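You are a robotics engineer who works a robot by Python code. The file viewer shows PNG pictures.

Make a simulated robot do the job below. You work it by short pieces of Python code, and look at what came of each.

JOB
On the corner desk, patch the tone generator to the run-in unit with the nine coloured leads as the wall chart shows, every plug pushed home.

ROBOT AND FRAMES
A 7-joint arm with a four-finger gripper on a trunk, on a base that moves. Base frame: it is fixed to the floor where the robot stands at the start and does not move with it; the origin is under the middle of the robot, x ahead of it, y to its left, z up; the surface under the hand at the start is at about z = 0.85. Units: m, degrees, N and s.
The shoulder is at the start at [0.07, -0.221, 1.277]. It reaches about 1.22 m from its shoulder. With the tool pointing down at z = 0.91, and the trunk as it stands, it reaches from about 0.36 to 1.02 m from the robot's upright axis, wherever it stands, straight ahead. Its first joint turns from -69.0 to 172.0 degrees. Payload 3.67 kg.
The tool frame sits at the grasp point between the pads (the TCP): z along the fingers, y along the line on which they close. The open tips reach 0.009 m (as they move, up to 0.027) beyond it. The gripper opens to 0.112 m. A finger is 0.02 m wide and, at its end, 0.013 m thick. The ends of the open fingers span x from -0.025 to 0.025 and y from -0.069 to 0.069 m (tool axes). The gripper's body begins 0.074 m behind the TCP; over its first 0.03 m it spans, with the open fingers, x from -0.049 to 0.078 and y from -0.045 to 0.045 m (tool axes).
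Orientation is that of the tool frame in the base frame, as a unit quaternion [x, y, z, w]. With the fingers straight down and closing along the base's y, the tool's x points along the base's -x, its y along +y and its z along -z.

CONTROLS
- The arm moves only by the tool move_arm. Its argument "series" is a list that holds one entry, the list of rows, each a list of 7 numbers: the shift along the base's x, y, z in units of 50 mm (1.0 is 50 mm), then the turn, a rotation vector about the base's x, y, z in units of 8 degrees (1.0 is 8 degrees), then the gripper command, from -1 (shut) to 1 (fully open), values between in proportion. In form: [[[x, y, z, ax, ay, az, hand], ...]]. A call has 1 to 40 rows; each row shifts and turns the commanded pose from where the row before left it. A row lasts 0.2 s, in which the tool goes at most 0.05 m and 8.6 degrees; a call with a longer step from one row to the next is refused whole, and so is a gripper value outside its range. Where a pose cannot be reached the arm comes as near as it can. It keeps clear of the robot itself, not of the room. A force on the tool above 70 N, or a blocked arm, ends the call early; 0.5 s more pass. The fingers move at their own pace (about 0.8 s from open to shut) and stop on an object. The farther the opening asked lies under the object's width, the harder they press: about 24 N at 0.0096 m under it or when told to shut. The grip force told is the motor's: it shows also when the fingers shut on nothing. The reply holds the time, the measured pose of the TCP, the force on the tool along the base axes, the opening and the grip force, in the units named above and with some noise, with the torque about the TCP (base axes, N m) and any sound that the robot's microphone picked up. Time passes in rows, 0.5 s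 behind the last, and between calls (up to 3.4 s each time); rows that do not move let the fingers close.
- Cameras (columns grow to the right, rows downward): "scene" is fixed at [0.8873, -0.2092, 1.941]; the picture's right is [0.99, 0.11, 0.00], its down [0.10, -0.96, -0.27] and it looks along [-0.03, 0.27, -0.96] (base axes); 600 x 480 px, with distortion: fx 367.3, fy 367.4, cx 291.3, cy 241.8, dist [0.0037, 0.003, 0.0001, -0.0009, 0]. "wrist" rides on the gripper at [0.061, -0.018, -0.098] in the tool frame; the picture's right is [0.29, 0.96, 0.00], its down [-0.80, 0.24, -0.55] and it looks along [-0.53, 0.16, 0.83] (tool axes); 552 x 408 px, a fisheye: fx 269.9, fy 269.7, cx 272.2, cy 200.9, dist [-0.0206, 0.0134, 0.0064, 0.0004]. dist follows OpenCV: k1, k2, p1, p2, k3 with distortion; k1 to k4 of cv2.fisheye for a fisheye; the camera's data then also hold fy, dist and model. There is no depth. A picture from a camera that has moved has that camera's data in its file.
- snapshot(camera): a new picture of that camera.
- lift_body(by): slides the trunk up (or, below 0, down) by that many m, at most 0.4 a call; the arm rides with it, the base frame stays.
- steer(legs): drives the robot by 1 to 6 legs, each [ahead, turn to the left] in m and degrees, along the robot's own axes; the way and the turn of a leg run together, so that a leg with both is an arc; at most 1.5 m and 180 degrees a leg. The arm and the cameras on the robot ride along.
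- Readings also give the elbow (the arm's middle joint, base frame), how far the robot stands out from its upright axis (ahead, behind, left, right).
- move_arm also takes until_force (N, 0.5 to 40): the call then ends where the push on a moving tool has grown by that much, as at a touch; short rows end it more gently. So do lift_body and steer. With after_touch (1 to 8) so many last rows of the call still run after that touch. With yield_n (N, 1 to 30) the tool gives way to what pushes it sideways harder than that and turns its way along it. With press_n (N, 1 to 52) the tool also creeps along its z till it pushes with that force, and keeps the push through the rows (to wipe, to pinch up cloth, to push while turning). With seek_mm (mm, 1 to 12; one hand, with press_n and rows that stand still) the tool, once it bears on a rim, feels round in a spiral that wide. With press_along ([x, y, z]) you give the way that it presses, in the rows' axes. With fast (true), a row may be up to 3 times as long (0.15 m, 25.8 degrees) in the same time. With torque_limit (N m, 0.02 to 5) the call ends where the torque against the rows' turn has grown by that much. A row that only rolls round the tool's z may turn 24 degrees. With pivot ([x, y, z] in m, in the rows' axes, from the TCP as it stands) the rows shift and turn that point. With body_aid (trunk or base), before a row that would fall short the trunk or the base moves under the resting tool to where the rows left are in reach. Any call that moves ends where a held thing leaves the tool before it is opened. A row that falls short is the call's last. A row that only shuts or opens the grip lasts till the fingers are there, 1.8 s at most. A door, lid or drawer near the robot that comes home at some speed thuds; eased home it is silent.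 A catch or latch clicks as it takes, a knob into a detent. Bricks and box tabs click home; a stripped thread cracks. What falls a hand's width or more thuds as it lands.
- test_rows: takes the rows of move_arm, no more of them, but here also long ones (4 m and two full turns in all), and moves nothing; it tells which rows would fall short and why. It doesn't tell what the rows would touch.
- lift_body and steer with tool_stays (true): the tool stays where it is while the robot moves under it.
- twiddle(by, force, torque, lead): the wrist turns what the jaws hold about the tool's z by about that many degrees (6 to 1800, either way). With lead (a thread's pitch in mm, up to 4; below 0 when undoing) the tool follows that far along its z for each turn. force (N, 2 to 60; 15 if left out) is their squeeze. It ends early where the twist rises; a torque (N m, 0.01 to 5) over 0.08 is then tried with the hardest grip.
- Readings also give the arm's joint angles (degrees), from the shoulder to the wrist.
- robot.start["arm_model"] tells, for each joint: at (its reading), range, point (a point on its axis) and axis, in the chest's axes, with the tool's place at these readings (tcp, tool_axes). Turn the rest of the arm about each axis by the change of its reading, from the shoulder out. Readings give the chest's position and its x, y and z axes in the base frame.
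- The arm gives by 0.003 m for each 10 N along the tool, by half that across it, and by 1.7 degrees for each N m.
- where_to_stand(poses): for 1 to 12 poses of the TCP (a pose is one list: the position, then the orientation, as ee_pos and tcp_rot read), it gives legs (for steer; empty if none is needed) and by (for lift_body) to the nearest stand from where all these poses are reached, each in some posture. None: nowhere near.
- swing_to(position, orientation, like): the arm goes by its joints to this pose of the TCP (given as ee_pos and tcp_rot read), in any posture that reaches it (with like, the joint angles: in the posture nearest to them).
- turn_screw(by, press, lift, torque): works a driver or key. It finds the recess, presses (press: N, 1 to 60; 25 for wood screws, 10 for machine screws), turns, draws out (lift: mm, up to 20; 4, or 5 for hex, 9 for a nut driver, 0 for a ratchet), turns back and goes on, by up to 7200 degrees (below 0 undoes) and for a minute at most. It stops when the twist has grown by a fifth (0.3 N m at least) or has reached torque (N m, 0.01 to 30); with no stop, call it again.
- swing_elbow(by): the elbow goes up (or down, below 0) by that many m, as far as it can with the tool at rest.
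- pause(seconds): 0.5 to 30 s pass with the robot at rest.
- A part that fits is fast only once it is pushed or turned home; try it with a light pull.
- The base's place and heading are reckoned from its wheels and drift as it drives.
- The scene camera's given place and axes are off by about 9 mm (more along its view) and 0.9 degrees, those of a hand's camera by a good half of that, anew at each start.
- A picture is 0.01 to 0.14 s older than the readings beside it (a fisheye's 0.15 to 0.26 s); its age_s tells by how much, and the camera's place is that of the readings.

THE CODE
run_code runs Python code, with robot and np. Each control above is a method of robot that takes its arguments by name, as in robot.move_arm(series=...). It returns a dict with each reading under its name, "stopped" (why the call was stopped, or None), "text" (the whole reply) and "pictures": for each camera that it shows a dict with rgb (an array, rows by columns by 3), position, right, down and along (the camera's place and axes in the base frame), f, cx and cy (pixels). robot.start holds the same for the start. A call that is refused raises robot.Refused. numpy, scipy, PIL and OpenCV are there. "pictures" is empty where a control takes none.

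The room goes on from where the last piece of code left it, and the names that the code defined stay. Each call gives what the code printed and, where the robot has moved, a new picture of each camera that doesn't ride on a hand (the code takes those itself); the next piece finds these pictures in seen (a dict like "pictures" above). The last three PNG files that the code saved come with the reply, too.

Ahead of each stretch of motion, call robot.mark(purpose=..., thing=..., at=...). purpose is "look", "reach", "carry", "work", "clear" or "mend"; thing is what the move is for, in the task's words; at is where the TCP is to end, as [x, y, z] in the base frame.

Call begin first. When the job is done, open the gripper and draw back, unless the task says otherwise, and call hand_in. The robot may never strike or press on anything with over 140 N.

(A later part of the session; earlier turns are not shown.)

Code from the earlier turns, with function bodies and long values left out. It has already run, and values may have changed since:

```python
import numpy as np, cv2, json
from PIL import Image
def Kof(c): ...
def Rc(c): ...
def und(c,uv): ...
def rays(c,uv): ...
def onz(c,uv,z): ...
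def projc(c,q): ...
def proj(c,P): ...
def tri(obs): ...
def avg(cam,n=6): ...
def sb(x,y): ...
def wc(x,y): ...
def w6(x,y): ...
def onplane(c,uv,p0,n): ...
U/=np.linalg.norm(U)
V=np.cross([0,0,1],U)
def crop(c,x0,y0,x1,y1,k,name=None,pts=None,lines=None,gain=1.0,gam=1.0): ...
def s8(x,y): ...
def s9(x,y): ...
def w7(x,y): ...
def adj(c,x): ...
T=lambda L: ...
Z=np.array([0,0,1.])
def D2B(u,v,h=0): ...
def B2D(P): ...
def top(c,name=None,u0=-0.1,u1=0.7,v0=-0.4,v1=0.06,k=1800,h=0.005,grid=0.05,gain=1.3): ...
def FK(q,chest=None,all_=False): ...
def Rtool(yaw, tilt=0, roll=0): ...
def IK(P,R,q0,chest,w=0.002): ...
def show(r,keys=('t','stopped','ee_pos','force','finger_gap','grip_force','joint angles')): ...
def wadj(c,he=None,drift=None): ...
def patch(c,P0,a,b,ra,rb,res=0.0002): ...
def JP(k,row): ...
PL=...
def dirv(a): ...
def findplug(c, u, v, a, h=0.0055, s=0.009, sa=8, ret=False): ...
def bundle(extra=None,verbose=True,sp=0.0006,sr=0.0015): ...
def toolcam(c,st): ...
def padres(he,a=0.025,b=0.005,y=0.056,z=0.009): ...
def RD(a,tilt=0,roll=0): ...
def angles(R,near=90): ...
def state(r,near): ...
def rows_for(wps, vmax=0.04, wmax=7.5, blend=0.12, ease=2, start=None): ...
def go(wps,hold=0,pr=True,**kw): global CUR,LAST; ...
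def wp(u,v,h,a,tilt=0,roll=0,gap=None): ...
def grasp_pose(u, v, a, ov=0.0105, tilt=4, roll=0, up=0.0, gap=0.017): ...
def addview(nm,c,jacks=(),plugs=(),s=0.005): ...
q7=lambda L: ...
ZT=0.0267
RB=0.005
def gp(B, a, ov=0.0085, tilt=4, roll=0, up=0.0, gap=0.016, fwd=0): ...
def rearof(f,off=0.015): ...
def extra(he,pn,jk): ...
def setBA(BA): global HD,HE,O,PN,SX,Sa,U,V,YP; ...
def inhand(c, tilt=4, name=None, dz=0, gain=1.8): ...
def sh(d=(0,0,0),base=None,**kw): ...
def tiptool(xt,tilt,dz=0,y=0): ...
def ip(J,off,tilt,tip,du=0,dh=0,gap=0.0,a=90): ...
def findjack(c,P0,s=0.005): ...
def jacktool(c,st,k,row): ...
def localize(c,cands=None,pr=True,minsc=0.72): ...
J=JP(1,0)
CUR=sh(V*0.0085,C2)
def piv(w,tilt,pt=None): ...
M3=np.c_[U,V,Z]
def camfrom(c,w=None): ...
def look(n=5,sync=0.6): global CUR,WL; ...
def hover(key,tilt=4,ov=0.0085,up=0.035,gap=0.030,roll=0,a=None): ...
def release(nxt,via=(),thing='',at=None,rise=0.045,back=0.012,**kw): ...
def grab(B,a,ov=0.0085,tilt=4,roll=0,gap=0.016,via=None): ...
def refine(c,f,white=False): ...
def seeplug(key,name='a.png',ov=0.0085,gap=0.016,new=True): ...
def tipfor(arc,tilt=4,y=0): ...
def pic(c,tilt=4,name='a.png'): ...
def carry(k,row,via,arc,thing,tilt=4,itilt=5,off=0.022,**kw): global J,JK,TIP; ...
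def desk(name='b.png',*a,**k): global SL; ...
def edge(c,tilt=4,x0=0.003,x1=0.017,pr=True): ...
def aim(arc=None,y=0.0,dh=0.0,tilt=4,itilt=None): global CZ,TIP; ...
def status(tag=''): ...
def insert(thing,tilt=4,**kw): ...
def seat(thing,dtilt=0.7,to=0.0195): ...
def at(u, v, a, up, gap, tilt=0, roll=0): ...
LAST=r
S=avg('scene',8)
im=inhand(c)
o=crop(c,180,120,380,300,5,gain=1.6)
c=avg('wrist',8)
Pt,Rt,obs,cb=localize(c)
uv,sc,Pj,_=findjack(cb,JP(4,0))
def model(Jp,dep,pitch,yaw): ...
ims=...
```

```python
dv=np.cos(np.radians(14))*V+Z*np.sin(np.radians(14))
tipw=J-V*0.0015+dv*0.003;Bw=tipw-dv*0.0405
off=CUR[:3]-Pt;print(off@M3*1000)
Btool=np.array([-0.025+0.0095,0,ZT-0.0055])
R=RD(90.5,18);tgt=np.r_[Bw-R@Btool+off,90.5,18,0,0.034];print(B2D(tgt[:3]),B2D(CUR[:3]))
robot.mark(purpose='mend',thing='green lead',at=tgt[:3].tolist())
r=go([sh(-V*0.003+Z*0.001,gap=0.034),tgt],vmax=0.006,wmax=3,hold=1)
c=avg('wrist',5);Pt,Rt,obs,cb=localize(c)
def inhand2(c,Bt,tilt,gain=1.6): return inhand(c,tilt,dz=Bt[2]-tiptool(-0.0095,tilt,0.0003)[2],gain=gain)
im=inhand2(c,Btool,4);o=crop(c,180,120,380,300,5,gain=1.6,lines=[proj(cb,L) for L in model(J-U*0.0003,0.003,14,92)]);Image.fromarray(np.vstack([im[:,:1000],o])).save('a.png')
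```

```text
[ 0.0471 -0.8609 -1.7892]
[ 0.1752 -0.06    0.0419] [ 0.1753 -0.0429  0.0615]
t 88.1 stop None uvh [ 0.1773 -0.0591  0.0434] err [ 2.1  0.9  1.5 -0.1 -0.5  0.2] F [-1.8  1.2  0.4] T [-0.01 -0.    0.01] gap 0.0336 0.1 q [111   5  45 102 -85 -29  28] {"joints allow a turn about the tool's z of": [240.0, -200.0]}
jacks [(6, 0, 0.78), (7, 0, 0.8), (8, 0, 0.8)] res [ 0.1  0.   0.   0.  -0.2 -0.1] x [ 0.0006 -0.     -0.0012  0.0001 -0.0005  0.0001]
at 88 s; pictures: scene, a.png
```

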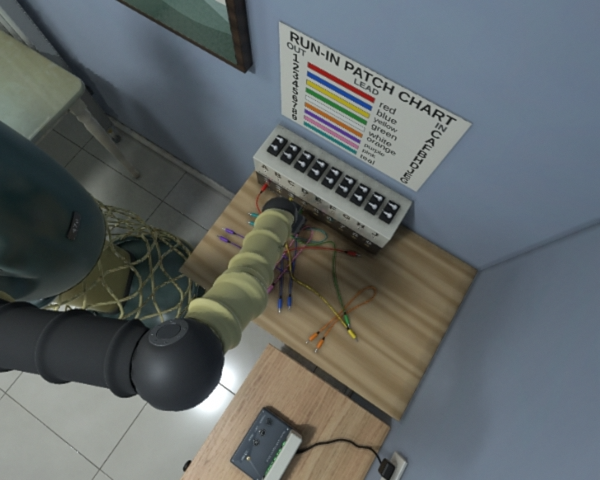

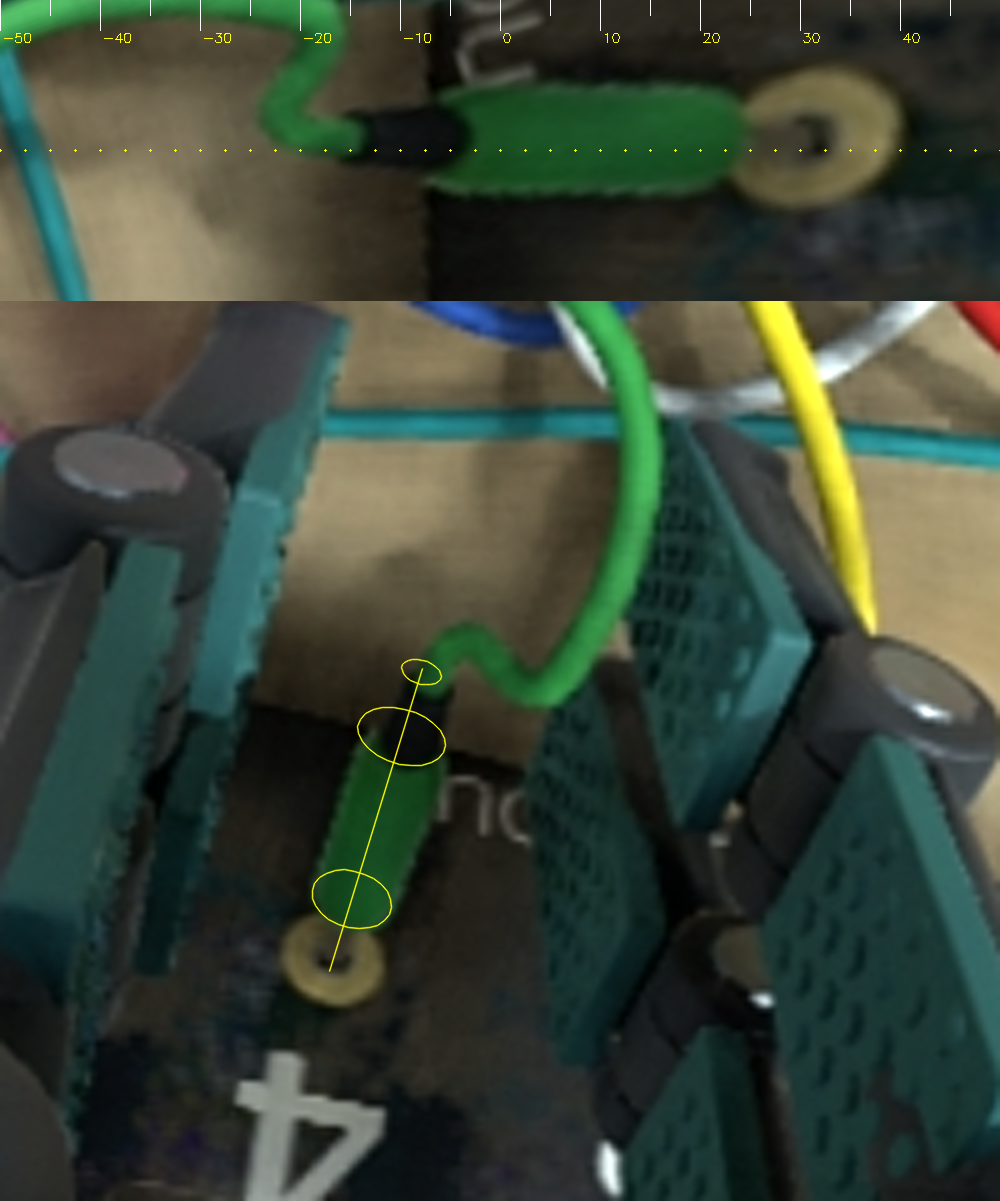

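```python
r=go([sh(dv*0.002-U*0.001,gap=0.030)],ease=0,pr=False)
r=go([sh(gap=0.0)],ease=0,hold=2)
c=avg('wrist',5);Pt,Rt,obs,cb=localize(c)
im=inhand2(c,Btool,4);o=crop(c,180,120,380,300,5,gain=1.6,lines=[proj(cb,L) for L in model(J-U*0.0003,0.003,14,92)]);Image.fromarray(np.vstack([im[:,:1000],o])).save('a.png')
```

```text
t 90.4 stop None uvh [ 0.1748 -0.0571  0.0425] err [ 0.6  1.   0.1 -0.2 -0.3 -0.1] F [ 0.5 -0.9  0.3] T [-0.07  0.01 -0.06] gap 0.0099 24.3 q [111   5  45 103 -85 -29  29] {'mean force': [-0.14, -0.53, -0.01], "joints allow a turn about the tool's z of": [240.0, -200.0]}
jacks [(6, 0, 0.77), (7, 0, 0.79), (8, 0, 0.8)] res [ 0.1  0.   0.1  0.  -0.1 -0. ] x [ 0.0011 -0.0002 -0.0002  0.0002 -0.      0.0001]
at 90 s; pictures: scene, a.png
```

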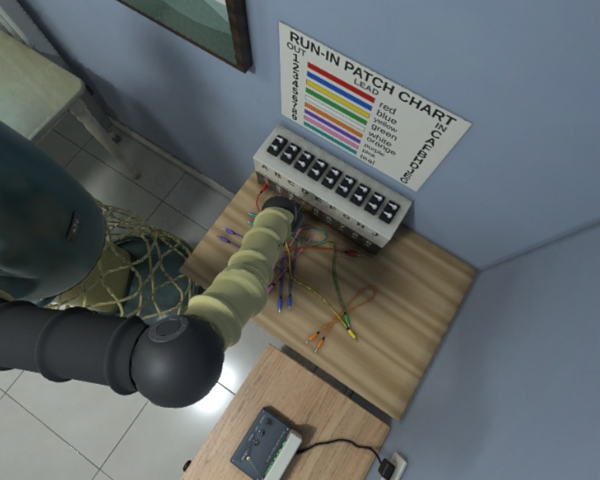

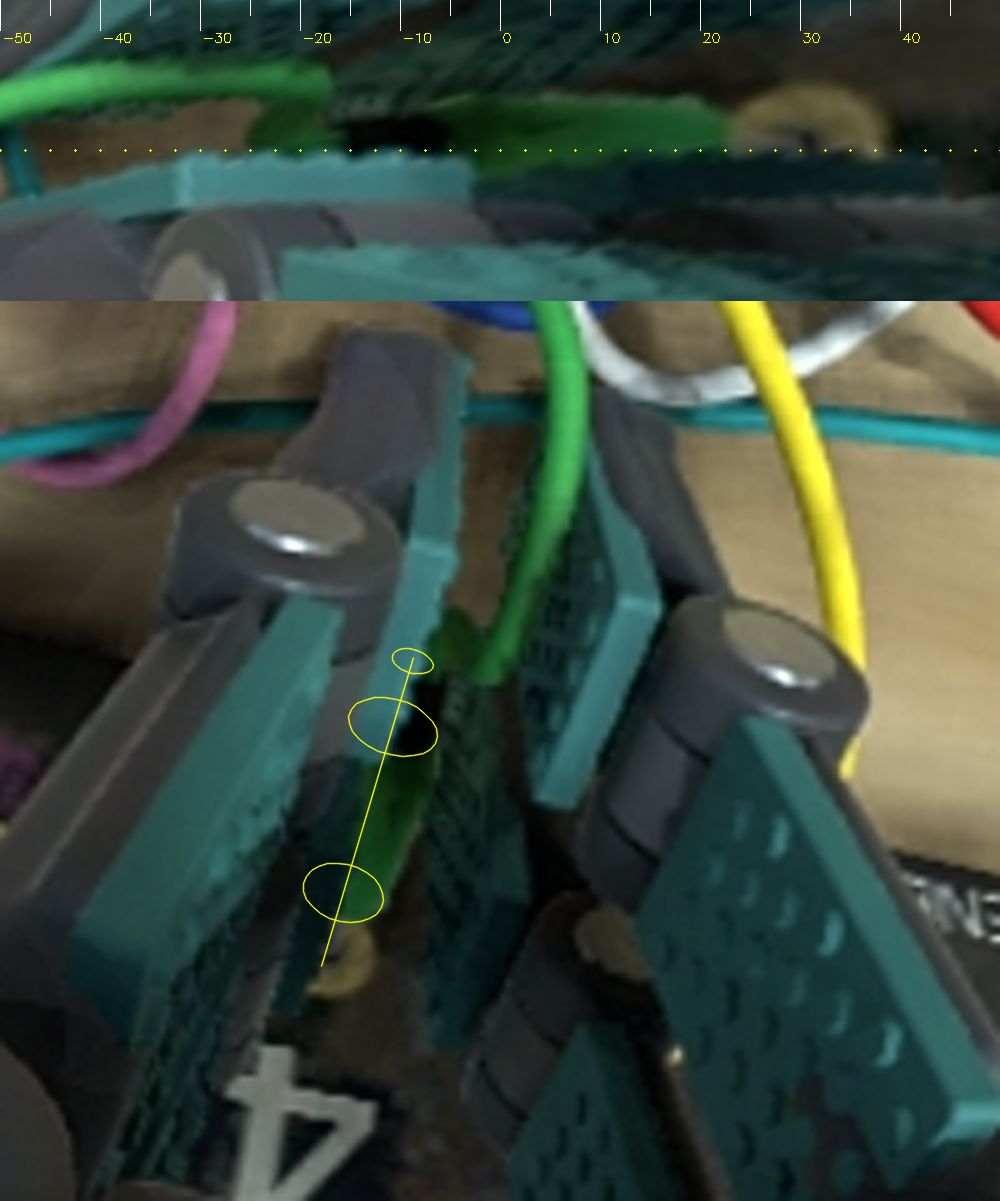

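```python
pv=Rt.T@(J-V*0.0007+Z*0.0008-Pt);TIP=Rt.T@(J+dv*0.003-Pt);print(TIP,pv)
robot.mark(purpose='work',thing='green lead',at=(piv(CUR,4.3,pv)[:3]+V*0.011).tolist())
w0=CUR.copy();r=go([piv(w0,t,pv) for t in(14,10,7,4.3)],vmax=0.004,wmax=2.5,ease=1,blend=0,hold=2)
c,d=status();CZ=sh(-V*0.003)
r=go([sh(V*0.007,CZ)],vmax=0.002,ease=0,until_force=6.5)
c,d=status();Image.fromarray(inhand2(c,Btool,4)).save('a.png')
```

```text
[-0.0562 -0.0005  0.0228] [-0.0528 -0.0005  0.0216]
t 92.7 stop None uvh [ 0.1747 -0.0541  0.0564] err [ 0.5  1.4  0.7 -0.4 -0.2 -0.1] F [ 1.6 -0.7  0.2] T [ 0.   -0.04 -0.06] gap 0.0099 23.5 q [110   2  49  96 -71 -46  18] {'mean force': [0.44, -0.7, 0.67], "joints allow a turn about the tool's z of": [190.0, -190.0]}
 tip-jack [0.1 3.2 0.2] 4
t 93.7 stop None uvh [ 0.1738 -0.0503  0.0568] err [-0.4  1.2  1.1 -0.2 -0.2 -0.3] F [-0.1 -2.6  0.7] T [ 0.02  0.01 -0.03] gap 0.0099 23.8 q [110   2  49  96 -71 -46  17] {"joints allow a turn about the tool's z of": [190.0, -190.0]}
 tip-jack [0.1 6.7 0. ] 4
at 94 s; pictures: scene, a.png
```

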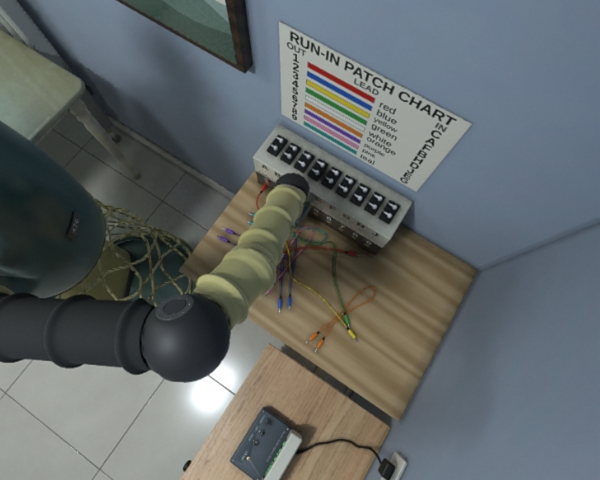

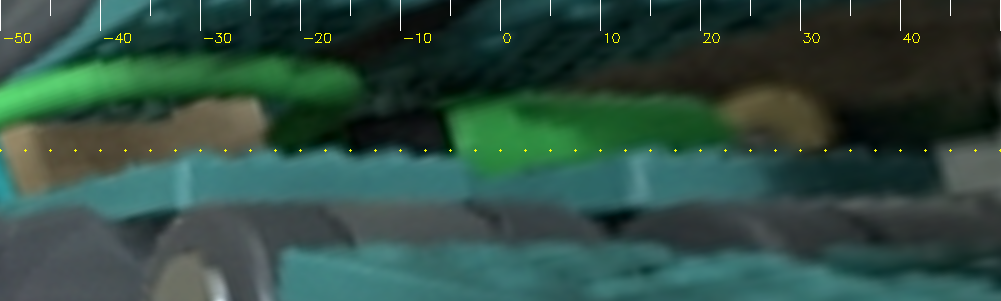

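```python
ok=seat('green lead',dtilt=1.3);print(ok);Image.fromarray(inhand2(WL,Btool,4)).save('a.png');desk()
```

```text
push F [  1.7 -12.8  -2.2] T [-0.22 -0.02 -0.07] heard snap gap 0.0098
pushed tip-jack [ 0.  15.2 -0.9] 5
pull F [ 2.6  1.9 -3.9] heard None
pulled tip-jack [-0.3 14.8 -0.4] 5
True
at 97 s; pictures: scene, a.png, b.png
```

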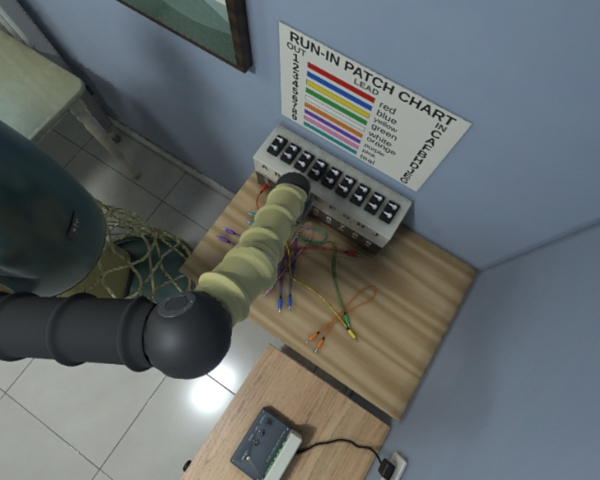

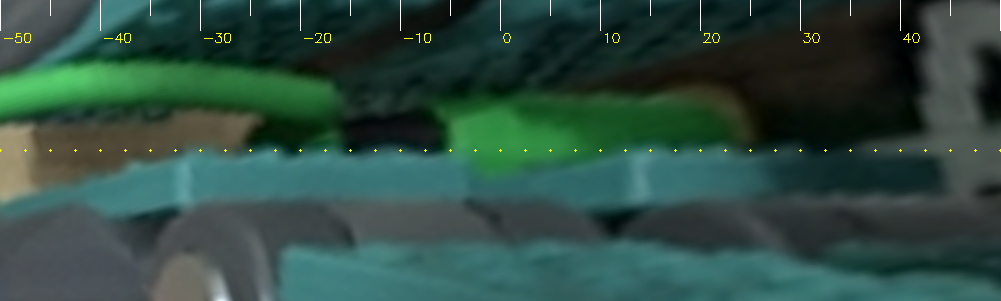

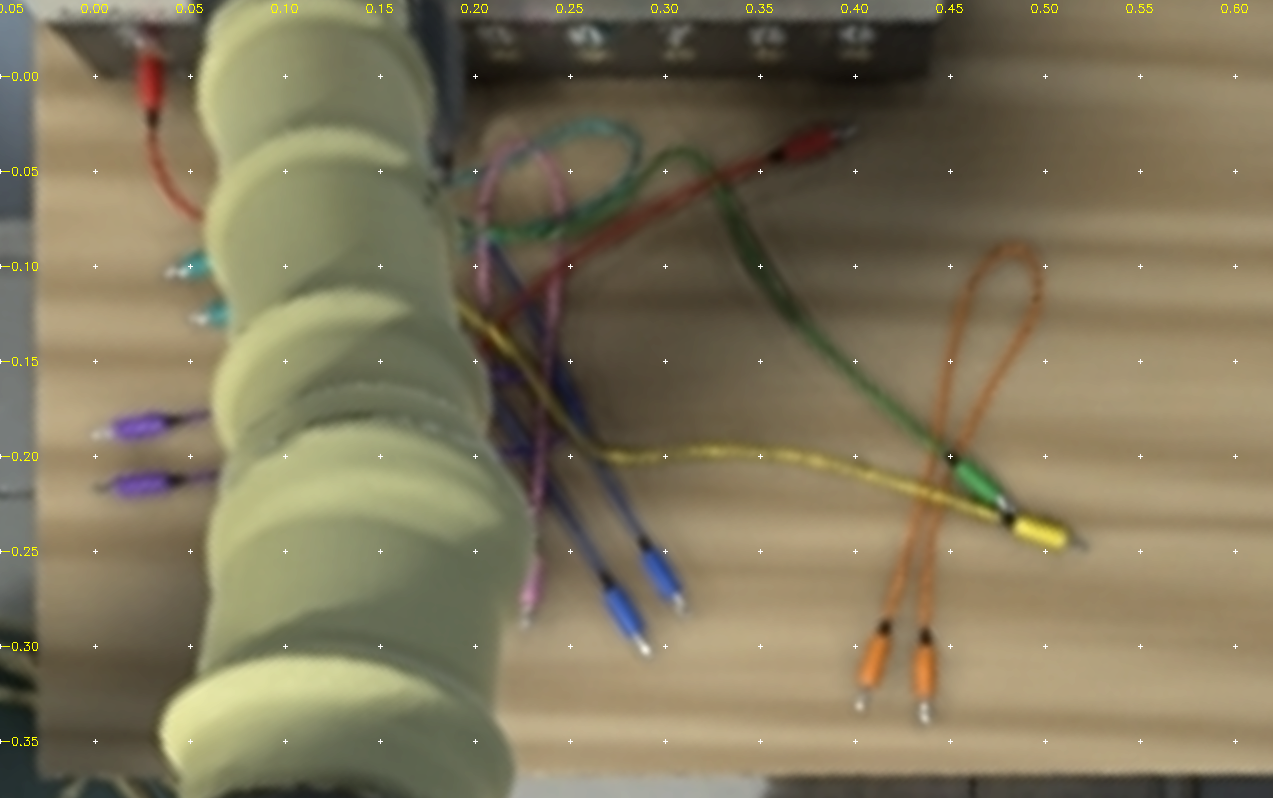

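```python
GT=3.0;OV=0.010
Bn=rearof(PL['teal_n'],0.0133);an=PL['teal_n'][2]
h=gp(Bn,an,OV,GT,0,0.045,0.026,fwd=0.066);print(B2D(h[:3]))
r=release(h,[wp(0.15,-0.11,0.125,115,4,0,0.026),wp(0.04,-0.115,0.11,185,3,0,0.026)],('green lead','teal lead'),at=gp(Bn,an)[:3],vmax=0.035)
c=camfrom(look());top(c,'a.png',-0.01,0.17,-0.17,-0.03,5500,RB,0.01)
for k in('teal_n','teal_f'):print(findplug(c,*PL[k],h=RB),PL[k])
desk('b.png',-0.05,0.45,-0.3,0.04,2200)
```

```text
[ 0.0244 -0.108   0.073 ]
t 101.3 stop None uvh [ 0.024  -0.1069  0.0741] err [-0.4  1.1  1.1 -0.3 -0.1  0.2] F [-0.   0.1  0. ] T [-0.01  0.03  0.  ] gap 0.0256 0.0 q [106   3  59 111 -80 -56 -70] {"joints allow a turn about the tool's z of": [250.0, -100.0]}
(np.float64(0.05855458448154424), np.float64(-0.09747428633029696), np.float64(195.84654843713406), np.float64(0.699039046977023)) (np.float64(0.05933305967831595), np.float64(-0.09758087145758786), np.float64(196.55416147473764))
(np.float64(0.07250786702484205), np.float64(-0.12291348809416194), np.float64(193.89181496327708), np.float64(0.7455600262428458)) (np.float64(0.07285819066746205), np.float64(-0.1232632070047882), np.float64(193.9526984657977))
at 101 s; pictures: scene, a.png, b.png
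```

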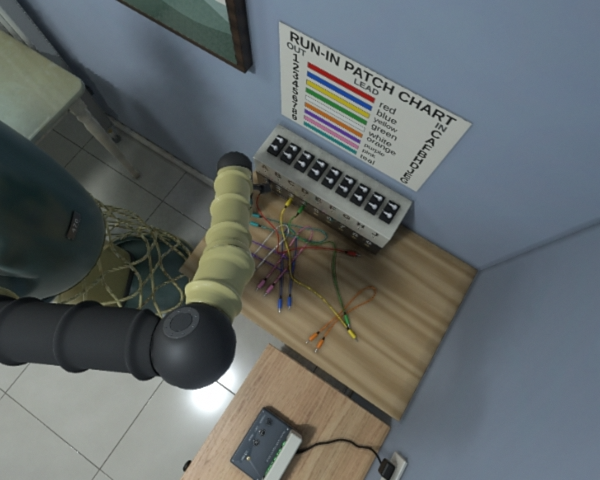

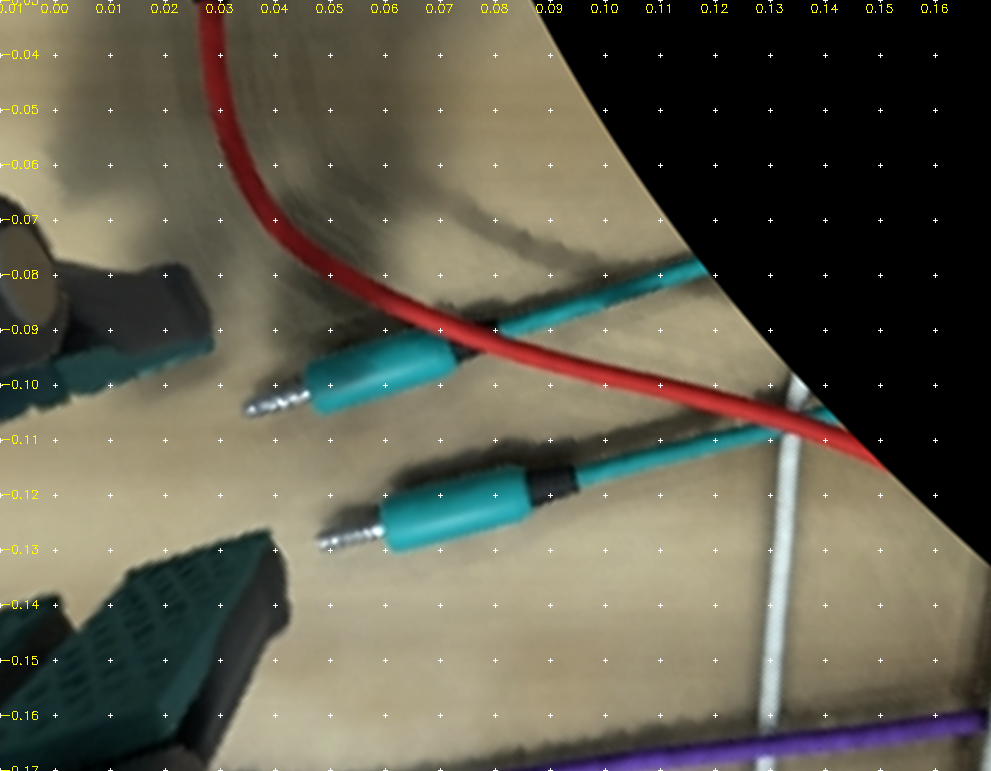

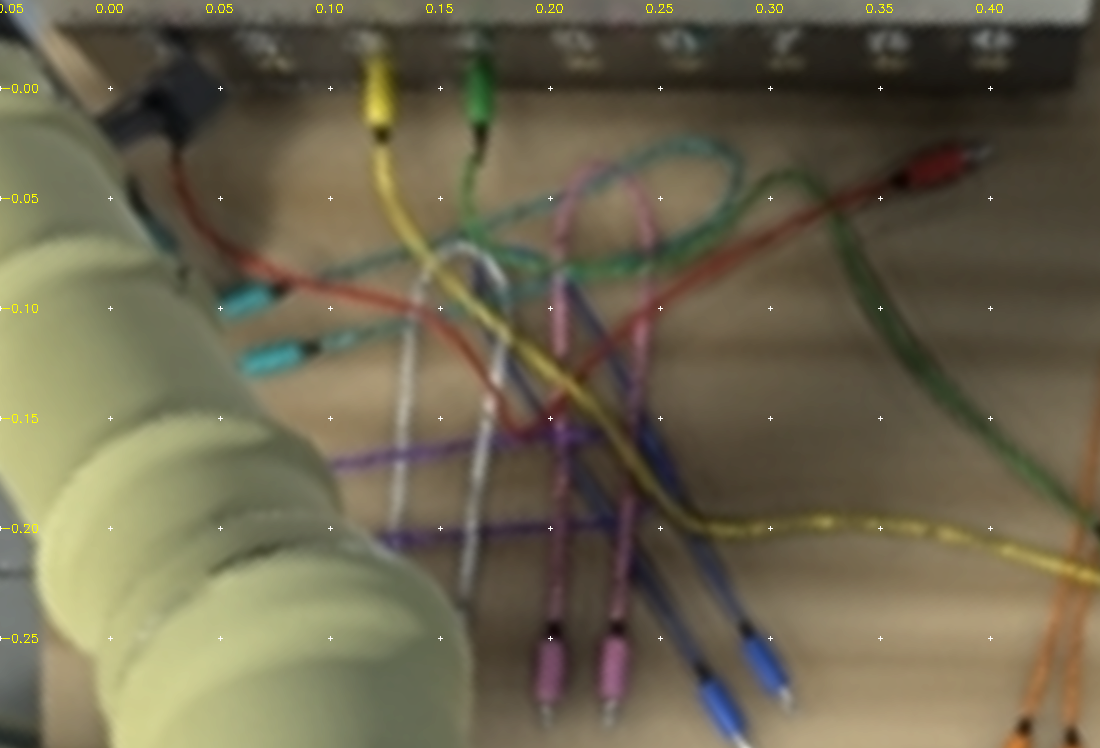

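```python
B=np.array([0.0719,-0.0936]);a=196.2
r=go([gp(B,a,OV,GT,0,0.012,0.016,fwd=0.066),gp(B,a,OV,GT,0,0.003,0.016,fwd=0.060)],vmax=0.012,ease=1,pr=False)
r=go([gp(B,a,OV,GT,0,0.003,0.016,fwd=0.0)],vmax=0.009,ease=1)
c=look();im=inhand(c,GT,dz=0.003);o=crop(c,130,60,430,300,10/3,gain=1.4);Image.fromarray(np.vstack([im[:,:1000],o[:,:1000]])).save('a.png')
```

```text
t 105.1 stop None uvh [ 0.0872 -0.0884  0.0302] err [-0.2  0.7 -0.8  0.   0.2  0.2] F [ 0.7  0.1 -0.1] T [ 0.04 -0.    0.02] gap 0.0162 0.1 q [102   4  57 103 -80 -55 -78] {"joints allow a turn about the tool's z of": [280.0, -90.0]}
at 105 s; pictures: scene, a.png
```

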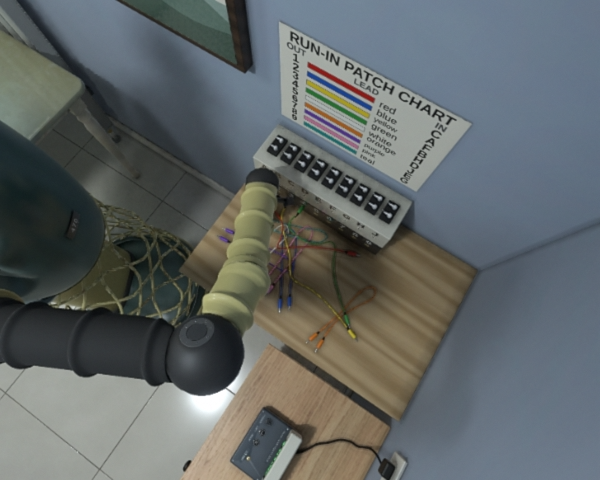

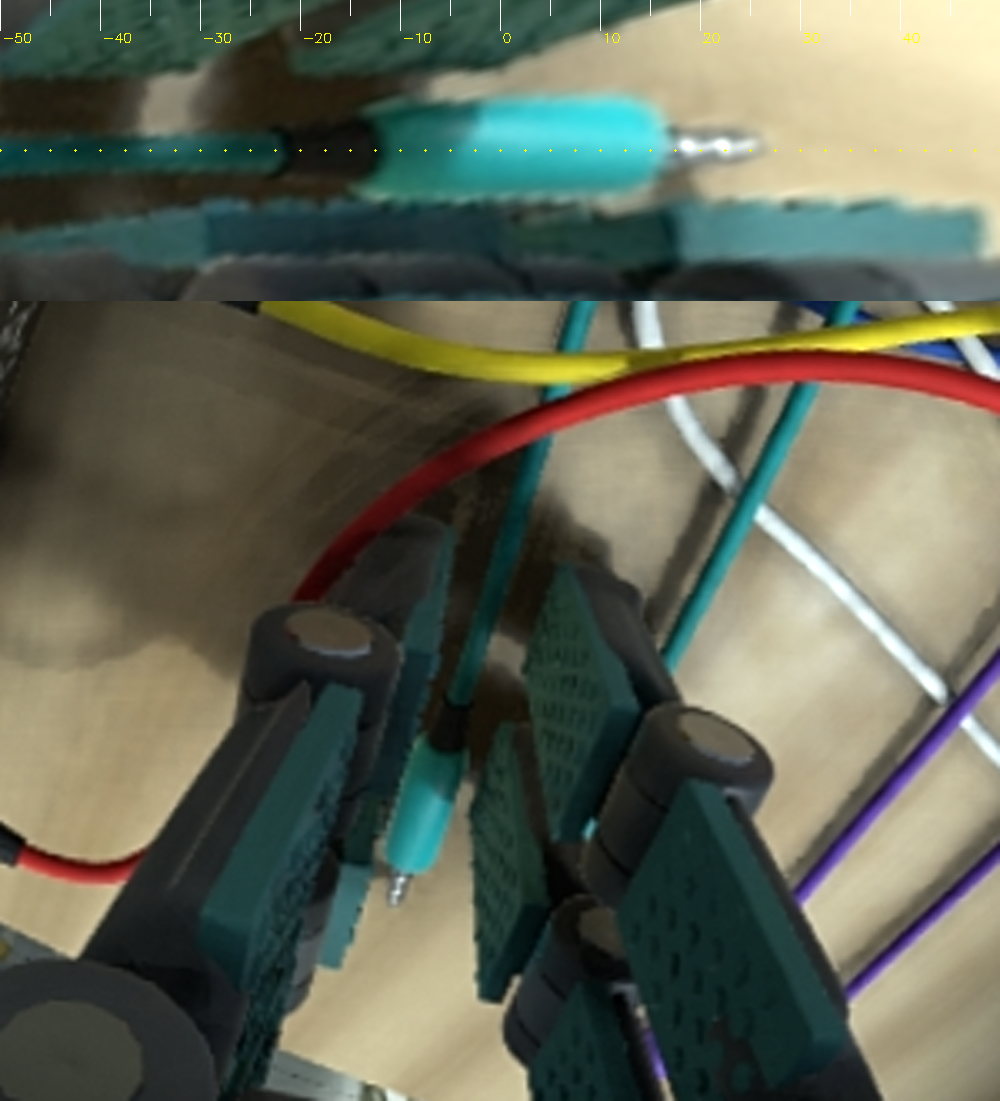

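```python
def touchclose(g,pre=0.0017):
    global LAST
    r=go([sh(-Z*0.0035,g)],vmax=0.002,ease=0,until_force=4,pr=False)
    dz=(CUR[2]-g[2])*1000;print('touch' if r['stopped'] else 'no touch','dz',round(dz,1),'F',r['force'])
    if r['stopped']:
        if dz>2.4: print('landed on something');return False
        CUR[:]=sh(Z*(CUR[2]-g[2]),g)
    else: pre=0.0005
    r=robot.move_arm(series=[[[0,0,-pre/0.05,0,0,0,g[6]/0.056-1],[0,0,0,0,0,0,-1.],[0,0,0,0,0,0,-1.]]]);CUR[2]-=pre;CUR[6]=0
    LAST=r;print('gap',r['finger_gap'],r['grip_force'],'F',r.get('mean force'),'z',r['ee_pos'][2]);return 0.008<r['finger_gap']<0.0115
def grab(B,a,ov=0.010,tilt=3,roll=0,gap=0.016,via=None):
    r=go((via or [gp(B,a,ov,tilt,roll,0.016,gap)])+[gp(B,a,ov,tilt,roll,0.004,gap)],vmax=0.012,ease=1,pr=False)
    ok=touchclose(gp(B,a,ov,tilt,roll,0,gap));c=avg('wrist',4);inhand(c,tilt,name='b.png',gain=1.5);return ok
B2=B-0.0043*np.array([np.cos(np.radians(a)),np.sin(np.radians(a))]);cur=sh(-dirv(a)*0.0043)
r=go([cur],vmax=0.005,ease=0,pr=False)
g=cur.copy();g[2]=gp(B2,a,OV,GT)[2]
ok=touchclose(g);c=avg('wrist',4);inhand(c,GT,name='b.png',gain=1.5);print(ok)
```

```text
touch dz -0.2 F [-0.5, -0.4, 1.1]
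gap 0.0099 24.0 F [-0.04, -1.63, 3.2] z 0.8773
True
at 108 s; pictures: scene, b.png
```

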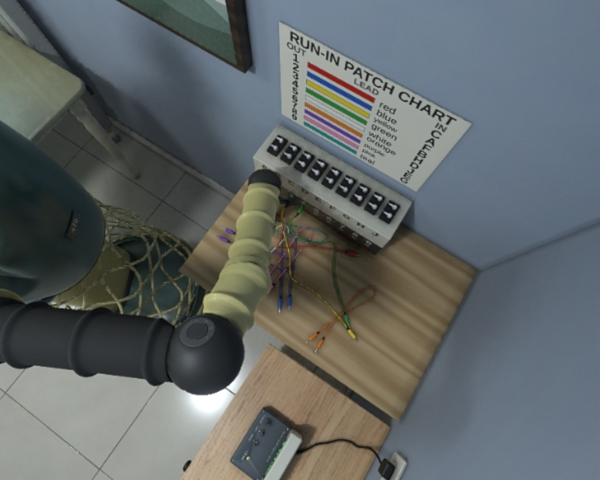

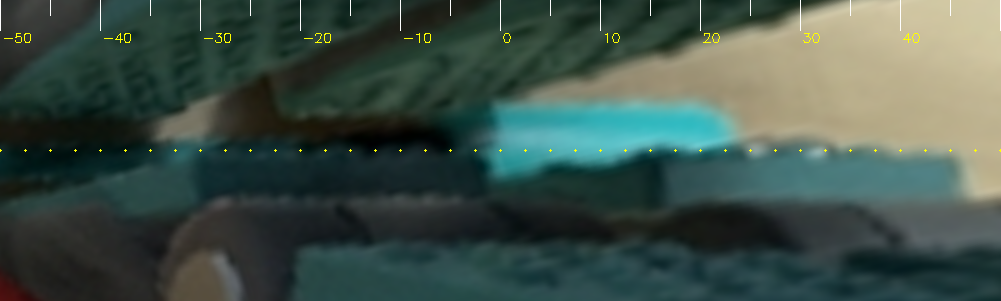

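```python
r=carry(9,0,[wp(0.10,-0.105,0.10,190,3),wp(0.24,-0.13,0.16,140,3),wp(0.395,-0.11,0.10,93,4)],23.2,'teal lead',tilt=3,itilt=3.5);edge(WL,3);desk()
```

```text
t 110.2 stop stopped in row 9: the held thing left the tool; the commanded pose is now the measured one uvh [ 0.1603 -0.1145  0.127 ] err [-239.6  -30.3   65.8   79.    -0.5   -0. ] F [-1.4 -0.8 -0.1] T [-0.   -0.01  0.  ] gap 0.0001 18.9 q [110  12  57 104 -72 -57 -61] {"joints allow a turn about the tool's z of": [250.0, -110.0], 'stopped in row 9': 'the held thing left the tool; the commanded pose is now the measured one'}
jacks [(2, 0, 0.84), (5, 0, 0.84), (2, 1, 0.94), (3, 1, 0.94), (4, 1, 0.88), (5, 1, 0.88)] res [-0.   0.1  0.1  0.3 -0.1  0.1 -0.1 -0.1  0.   0.1  0.  -0.3] x [ 0.0026 -0.0014 -0.     -0.0028  0.      0.0013]
offset uvh [300.2473 103.3281 -63.7052] [168.9   3.1  -0. ]
edge [2.4 4.7 4.8 5.7 3.5 2.5 2.2 2.4] slope deg -7.4 y@10 3.52
at 110 s; pictures: scene, a.png, b.png
```

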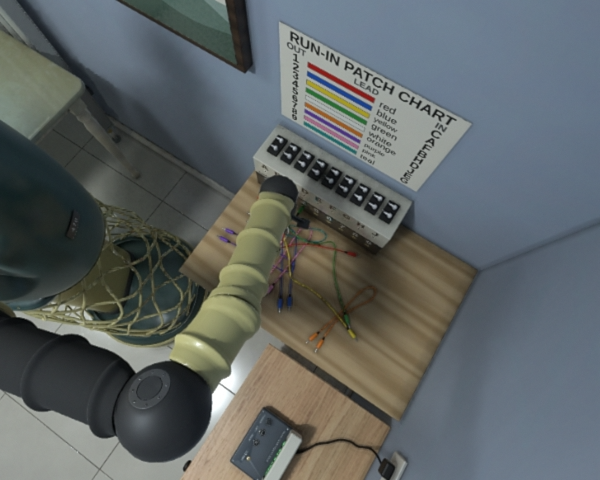

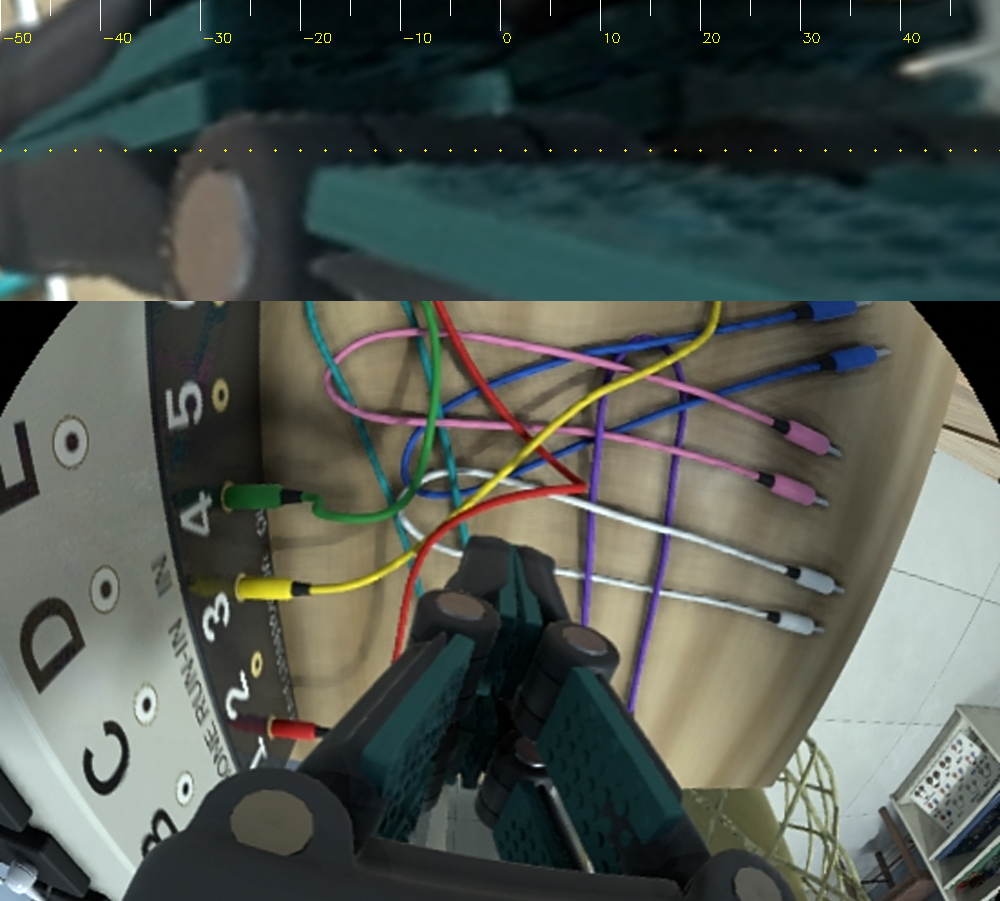

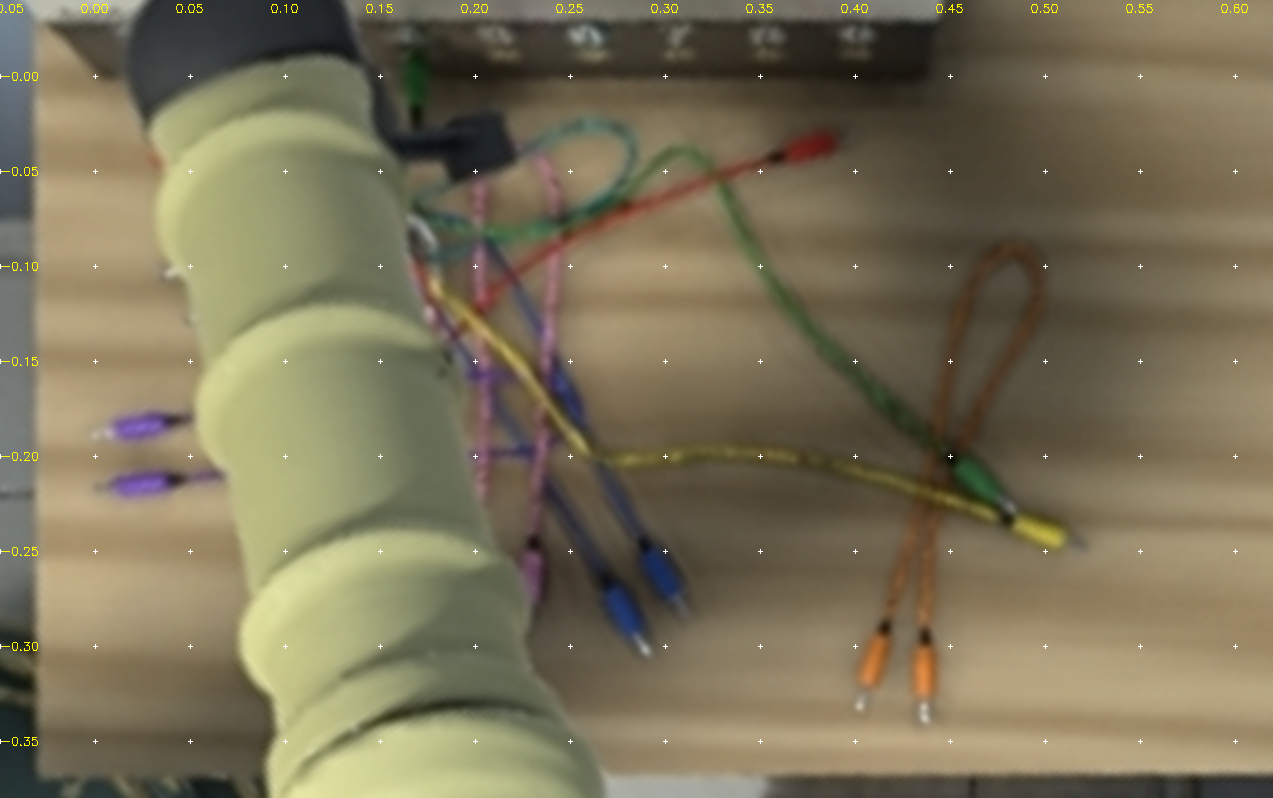

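```python
GT=1.5;OV=0.0125
PL['teal_n']=(0.062,-0.097,196.)
h=gp(rearof(PL['teal_n'],0.0133),196,OV,GT,0,0.04,0.030)
robot.mark(purpose='mend',thing='teal lead',at=gp(rearof(PL['teal_n'],0.0133),196,OV,GT)[:3].tolist())
r=go([h],vmax=0.03)
c=camfrom(look());top(c,'a.png',0.01,0.17,-0.16,-0.03,6000,RB,0.01)
crop(c,0,0,552,320,2,'b.png',gain=1.3);0
```

```text
t 112.2 stop None uvh [ 0.0872 -0.0905  0.0666] err [-0.1 -0.8 -0.7 -0.1 -0.2 -0.1] F [ 0.6 -1.   0.3] T [-0.    0.01  0.01] gap 0.0302 0.1 q [106   4  57 105 -79 -55 -76] {"joints allow a turn about the tool's z of": [260.0, -90.0]}
at 112 s; pictures: scene, a.png, b.png
```

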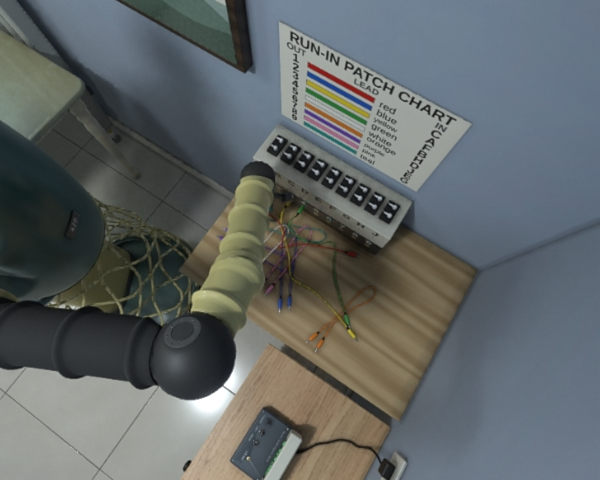

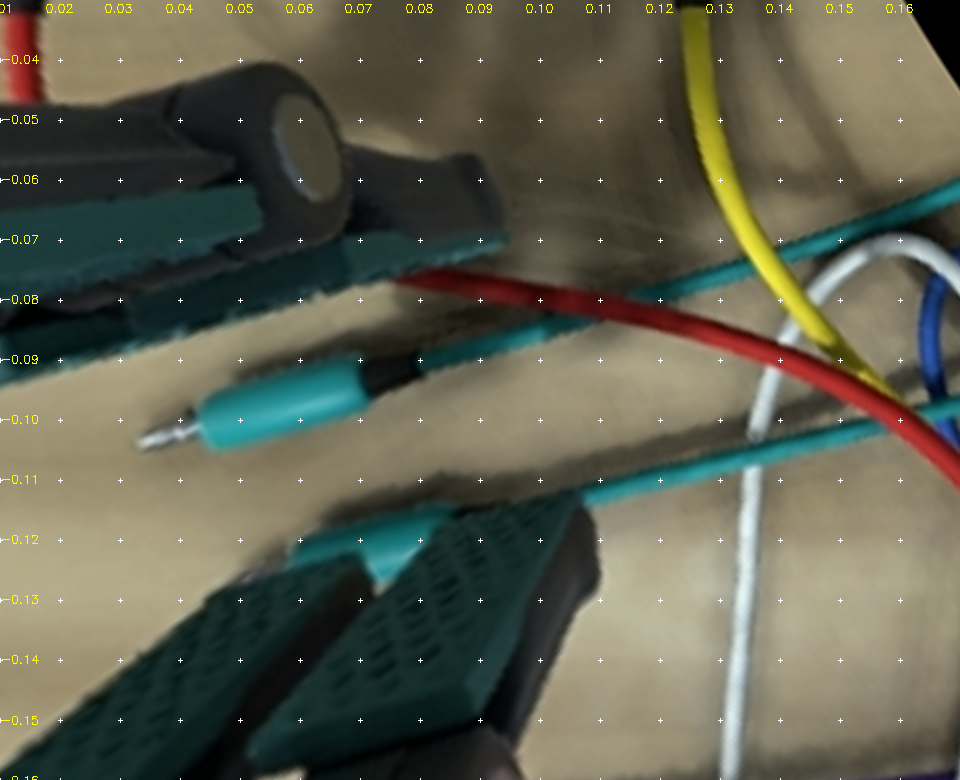

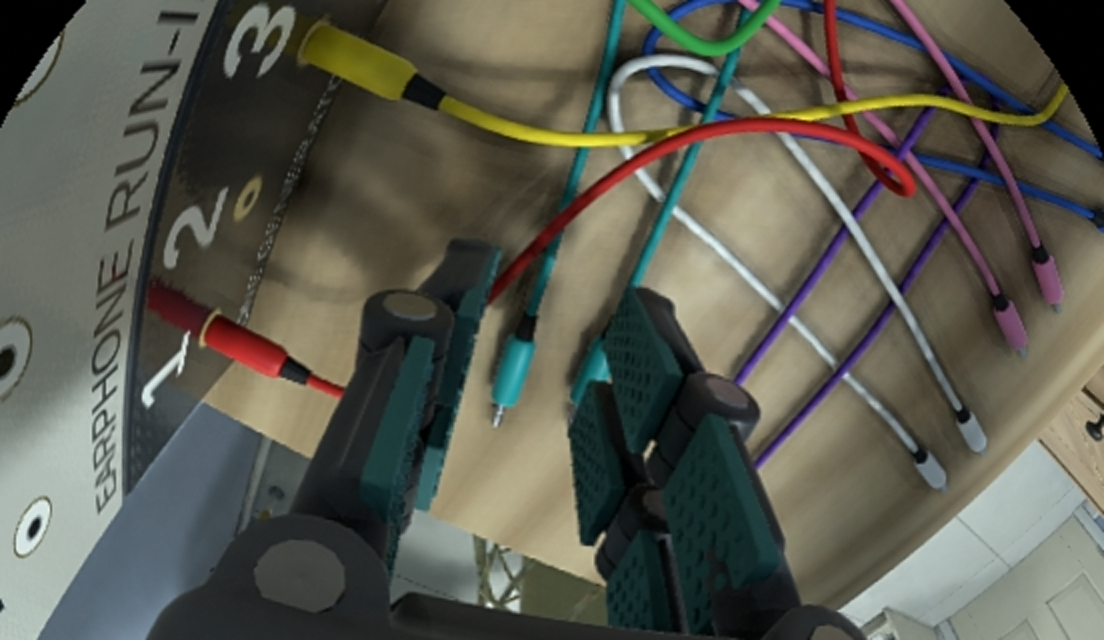

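```python
B,a=seeplug('teal_n',ov=OV)
print(B-np.array([0.0719,-0.0936]))
B=(B+np.array([0.0719,-0.0936]))/2;a=196.2
r=go([gp(B,a,OV,GT,0,0.030,0.018,fwd=0.056),gp(B,a,OV,GT,0,0.003,0.016,fwd=0.056),gp(B,a,OV,GT,0,0.003,0.016,fwd=0.04),gp(B,a,OV,GT,0,0.003,0.016,fwd=0.0)],vmax=0.011,hold=2)
c=look();inhand(c,GT,name='b.png',dz=0.003,gain=1.5);0
```

```text
teal_n B [ 0.072 -0.093] a 196.1 sleeve 10.4 expected [ 0.0748 -0.0933] 196.0
[0.0001 0.0006]
t 115.6 stop None uvh [ 0.0837 -0.0909  0.0311] err [-0.8 -1.3  0.8  0.  -0.1 -0.1] F [ 0.5 -0.8 -0.9] T [-0.01  0.04 -0.02] gap 0.0163 0.0 q [104   3  55 104 -82 -54 -76] {'mean force': [0.29, -0.13, 0.26], "joints allow a turn about the tool's z of": [270.0, -90.0]}
at 116 s; pictures: scene, a.png, b.png
```

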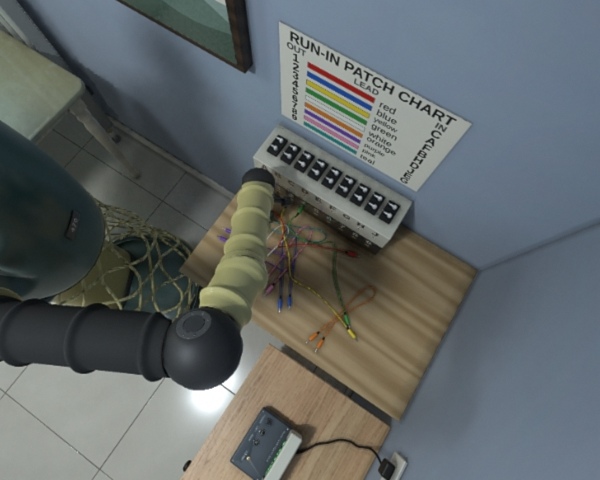

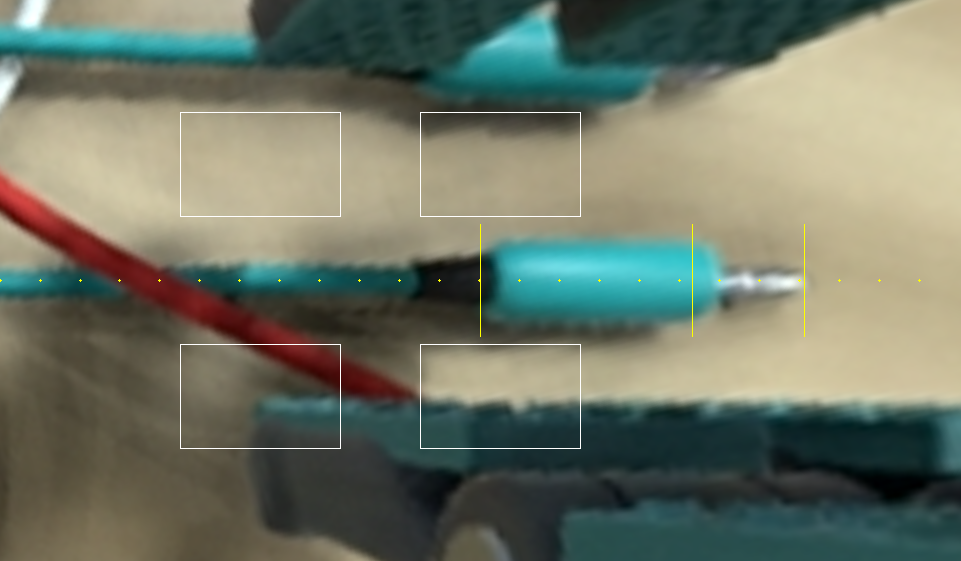

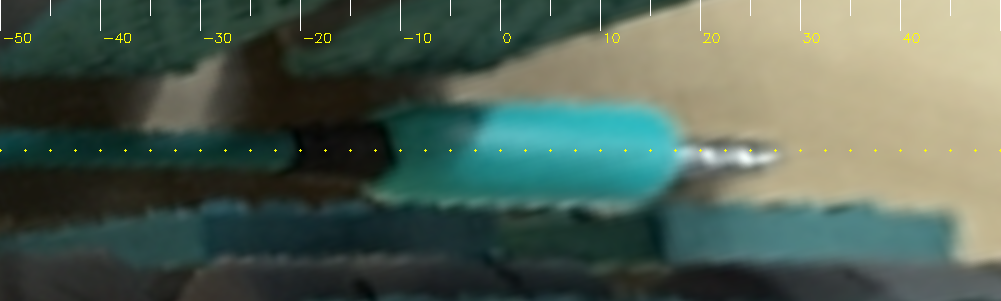

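```python
def carry(k,row,via,arc,thing,tilt=1.5,itilt=2.3,off=0.022,**kw):
    global TIP,J,JK
    TIP=tipfor(arc,tilt);J=JP(k,row);JK=(k,row);pre=ip(J,off,itilt,TIP,a=90+360*round((via[-1][3]-90)/360))
    robot.mark(purpose='carry',thing=thing,at=(pre[:3]+V*(off+0.014)).tolist())
    kw.setdefault('vmax',0.028)
    r=go([sh(Z*0.022)]+list(via)+[pre],hold=2,**kw)
    c=look(6);pic(c,tilt)
    if r['stopped']: return r
    Pt,Rt,obs,cb=localize(c);globals()['LOC']=(Pt,Rt)
    print('offset uvh',(J-Pt-Rt@TIP)@M3*1000,np.round(angles(Rt),1));edge(c,tilt,0.003,0.013);return r
g=CUR.copy();g[2]=gp(B,a,OV,GT)[2]
ok=touchclose(g);c=avg('wrist',4);inhand(c,GT,name='c.png',gain=1.5);print(ok)
if ok: r=carry(9,0,[wp(0.095,-0.105,0.10,190,1.5),wp(0.24,-0.13,0.16,140,2),wp(0.395,-0.11,0.10,93,2.3)],17.8,'teal lead');desk()
```

```text
touch dz -0.3 F [-0.5, 0.4, 0.2]
gap 0.0097 23.7 F [0.19, -0.02, 2.8] z 0.8776
True
t 122.1 stop None uvh [ 0.4001 -0.0794  0.0611] err [ 0.2 -1.1  0.7  0.3 -0.3 -0.2] F [0.2 0.1 0.1] T [0. 0. 0.] gap 0.01 23.7 q [104   8  46  73 -60 -55 -12] {'mean force': [-0.08, 0.28, 0.05], "joints allow a turn about the tool's z of": [230.0, -160.0]}
jacks [(5, 0, 0.79), (9, 0, 0.79)] res [ 0.1  0.  -0.1 -0. ] x [-0.0005 -0.0004 -0.0007  0.      0.     -0.    ]
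offset uvh [-0.4518 23.0812 -0.4336] [90.2  2.1 -0.2]
edge [3.4 3.8 3.9 4.2 4.3 4.3] slope deg 5.2 y@10 4.16
at 123 s; pictures: scene, c.png, a.png, b.png
```

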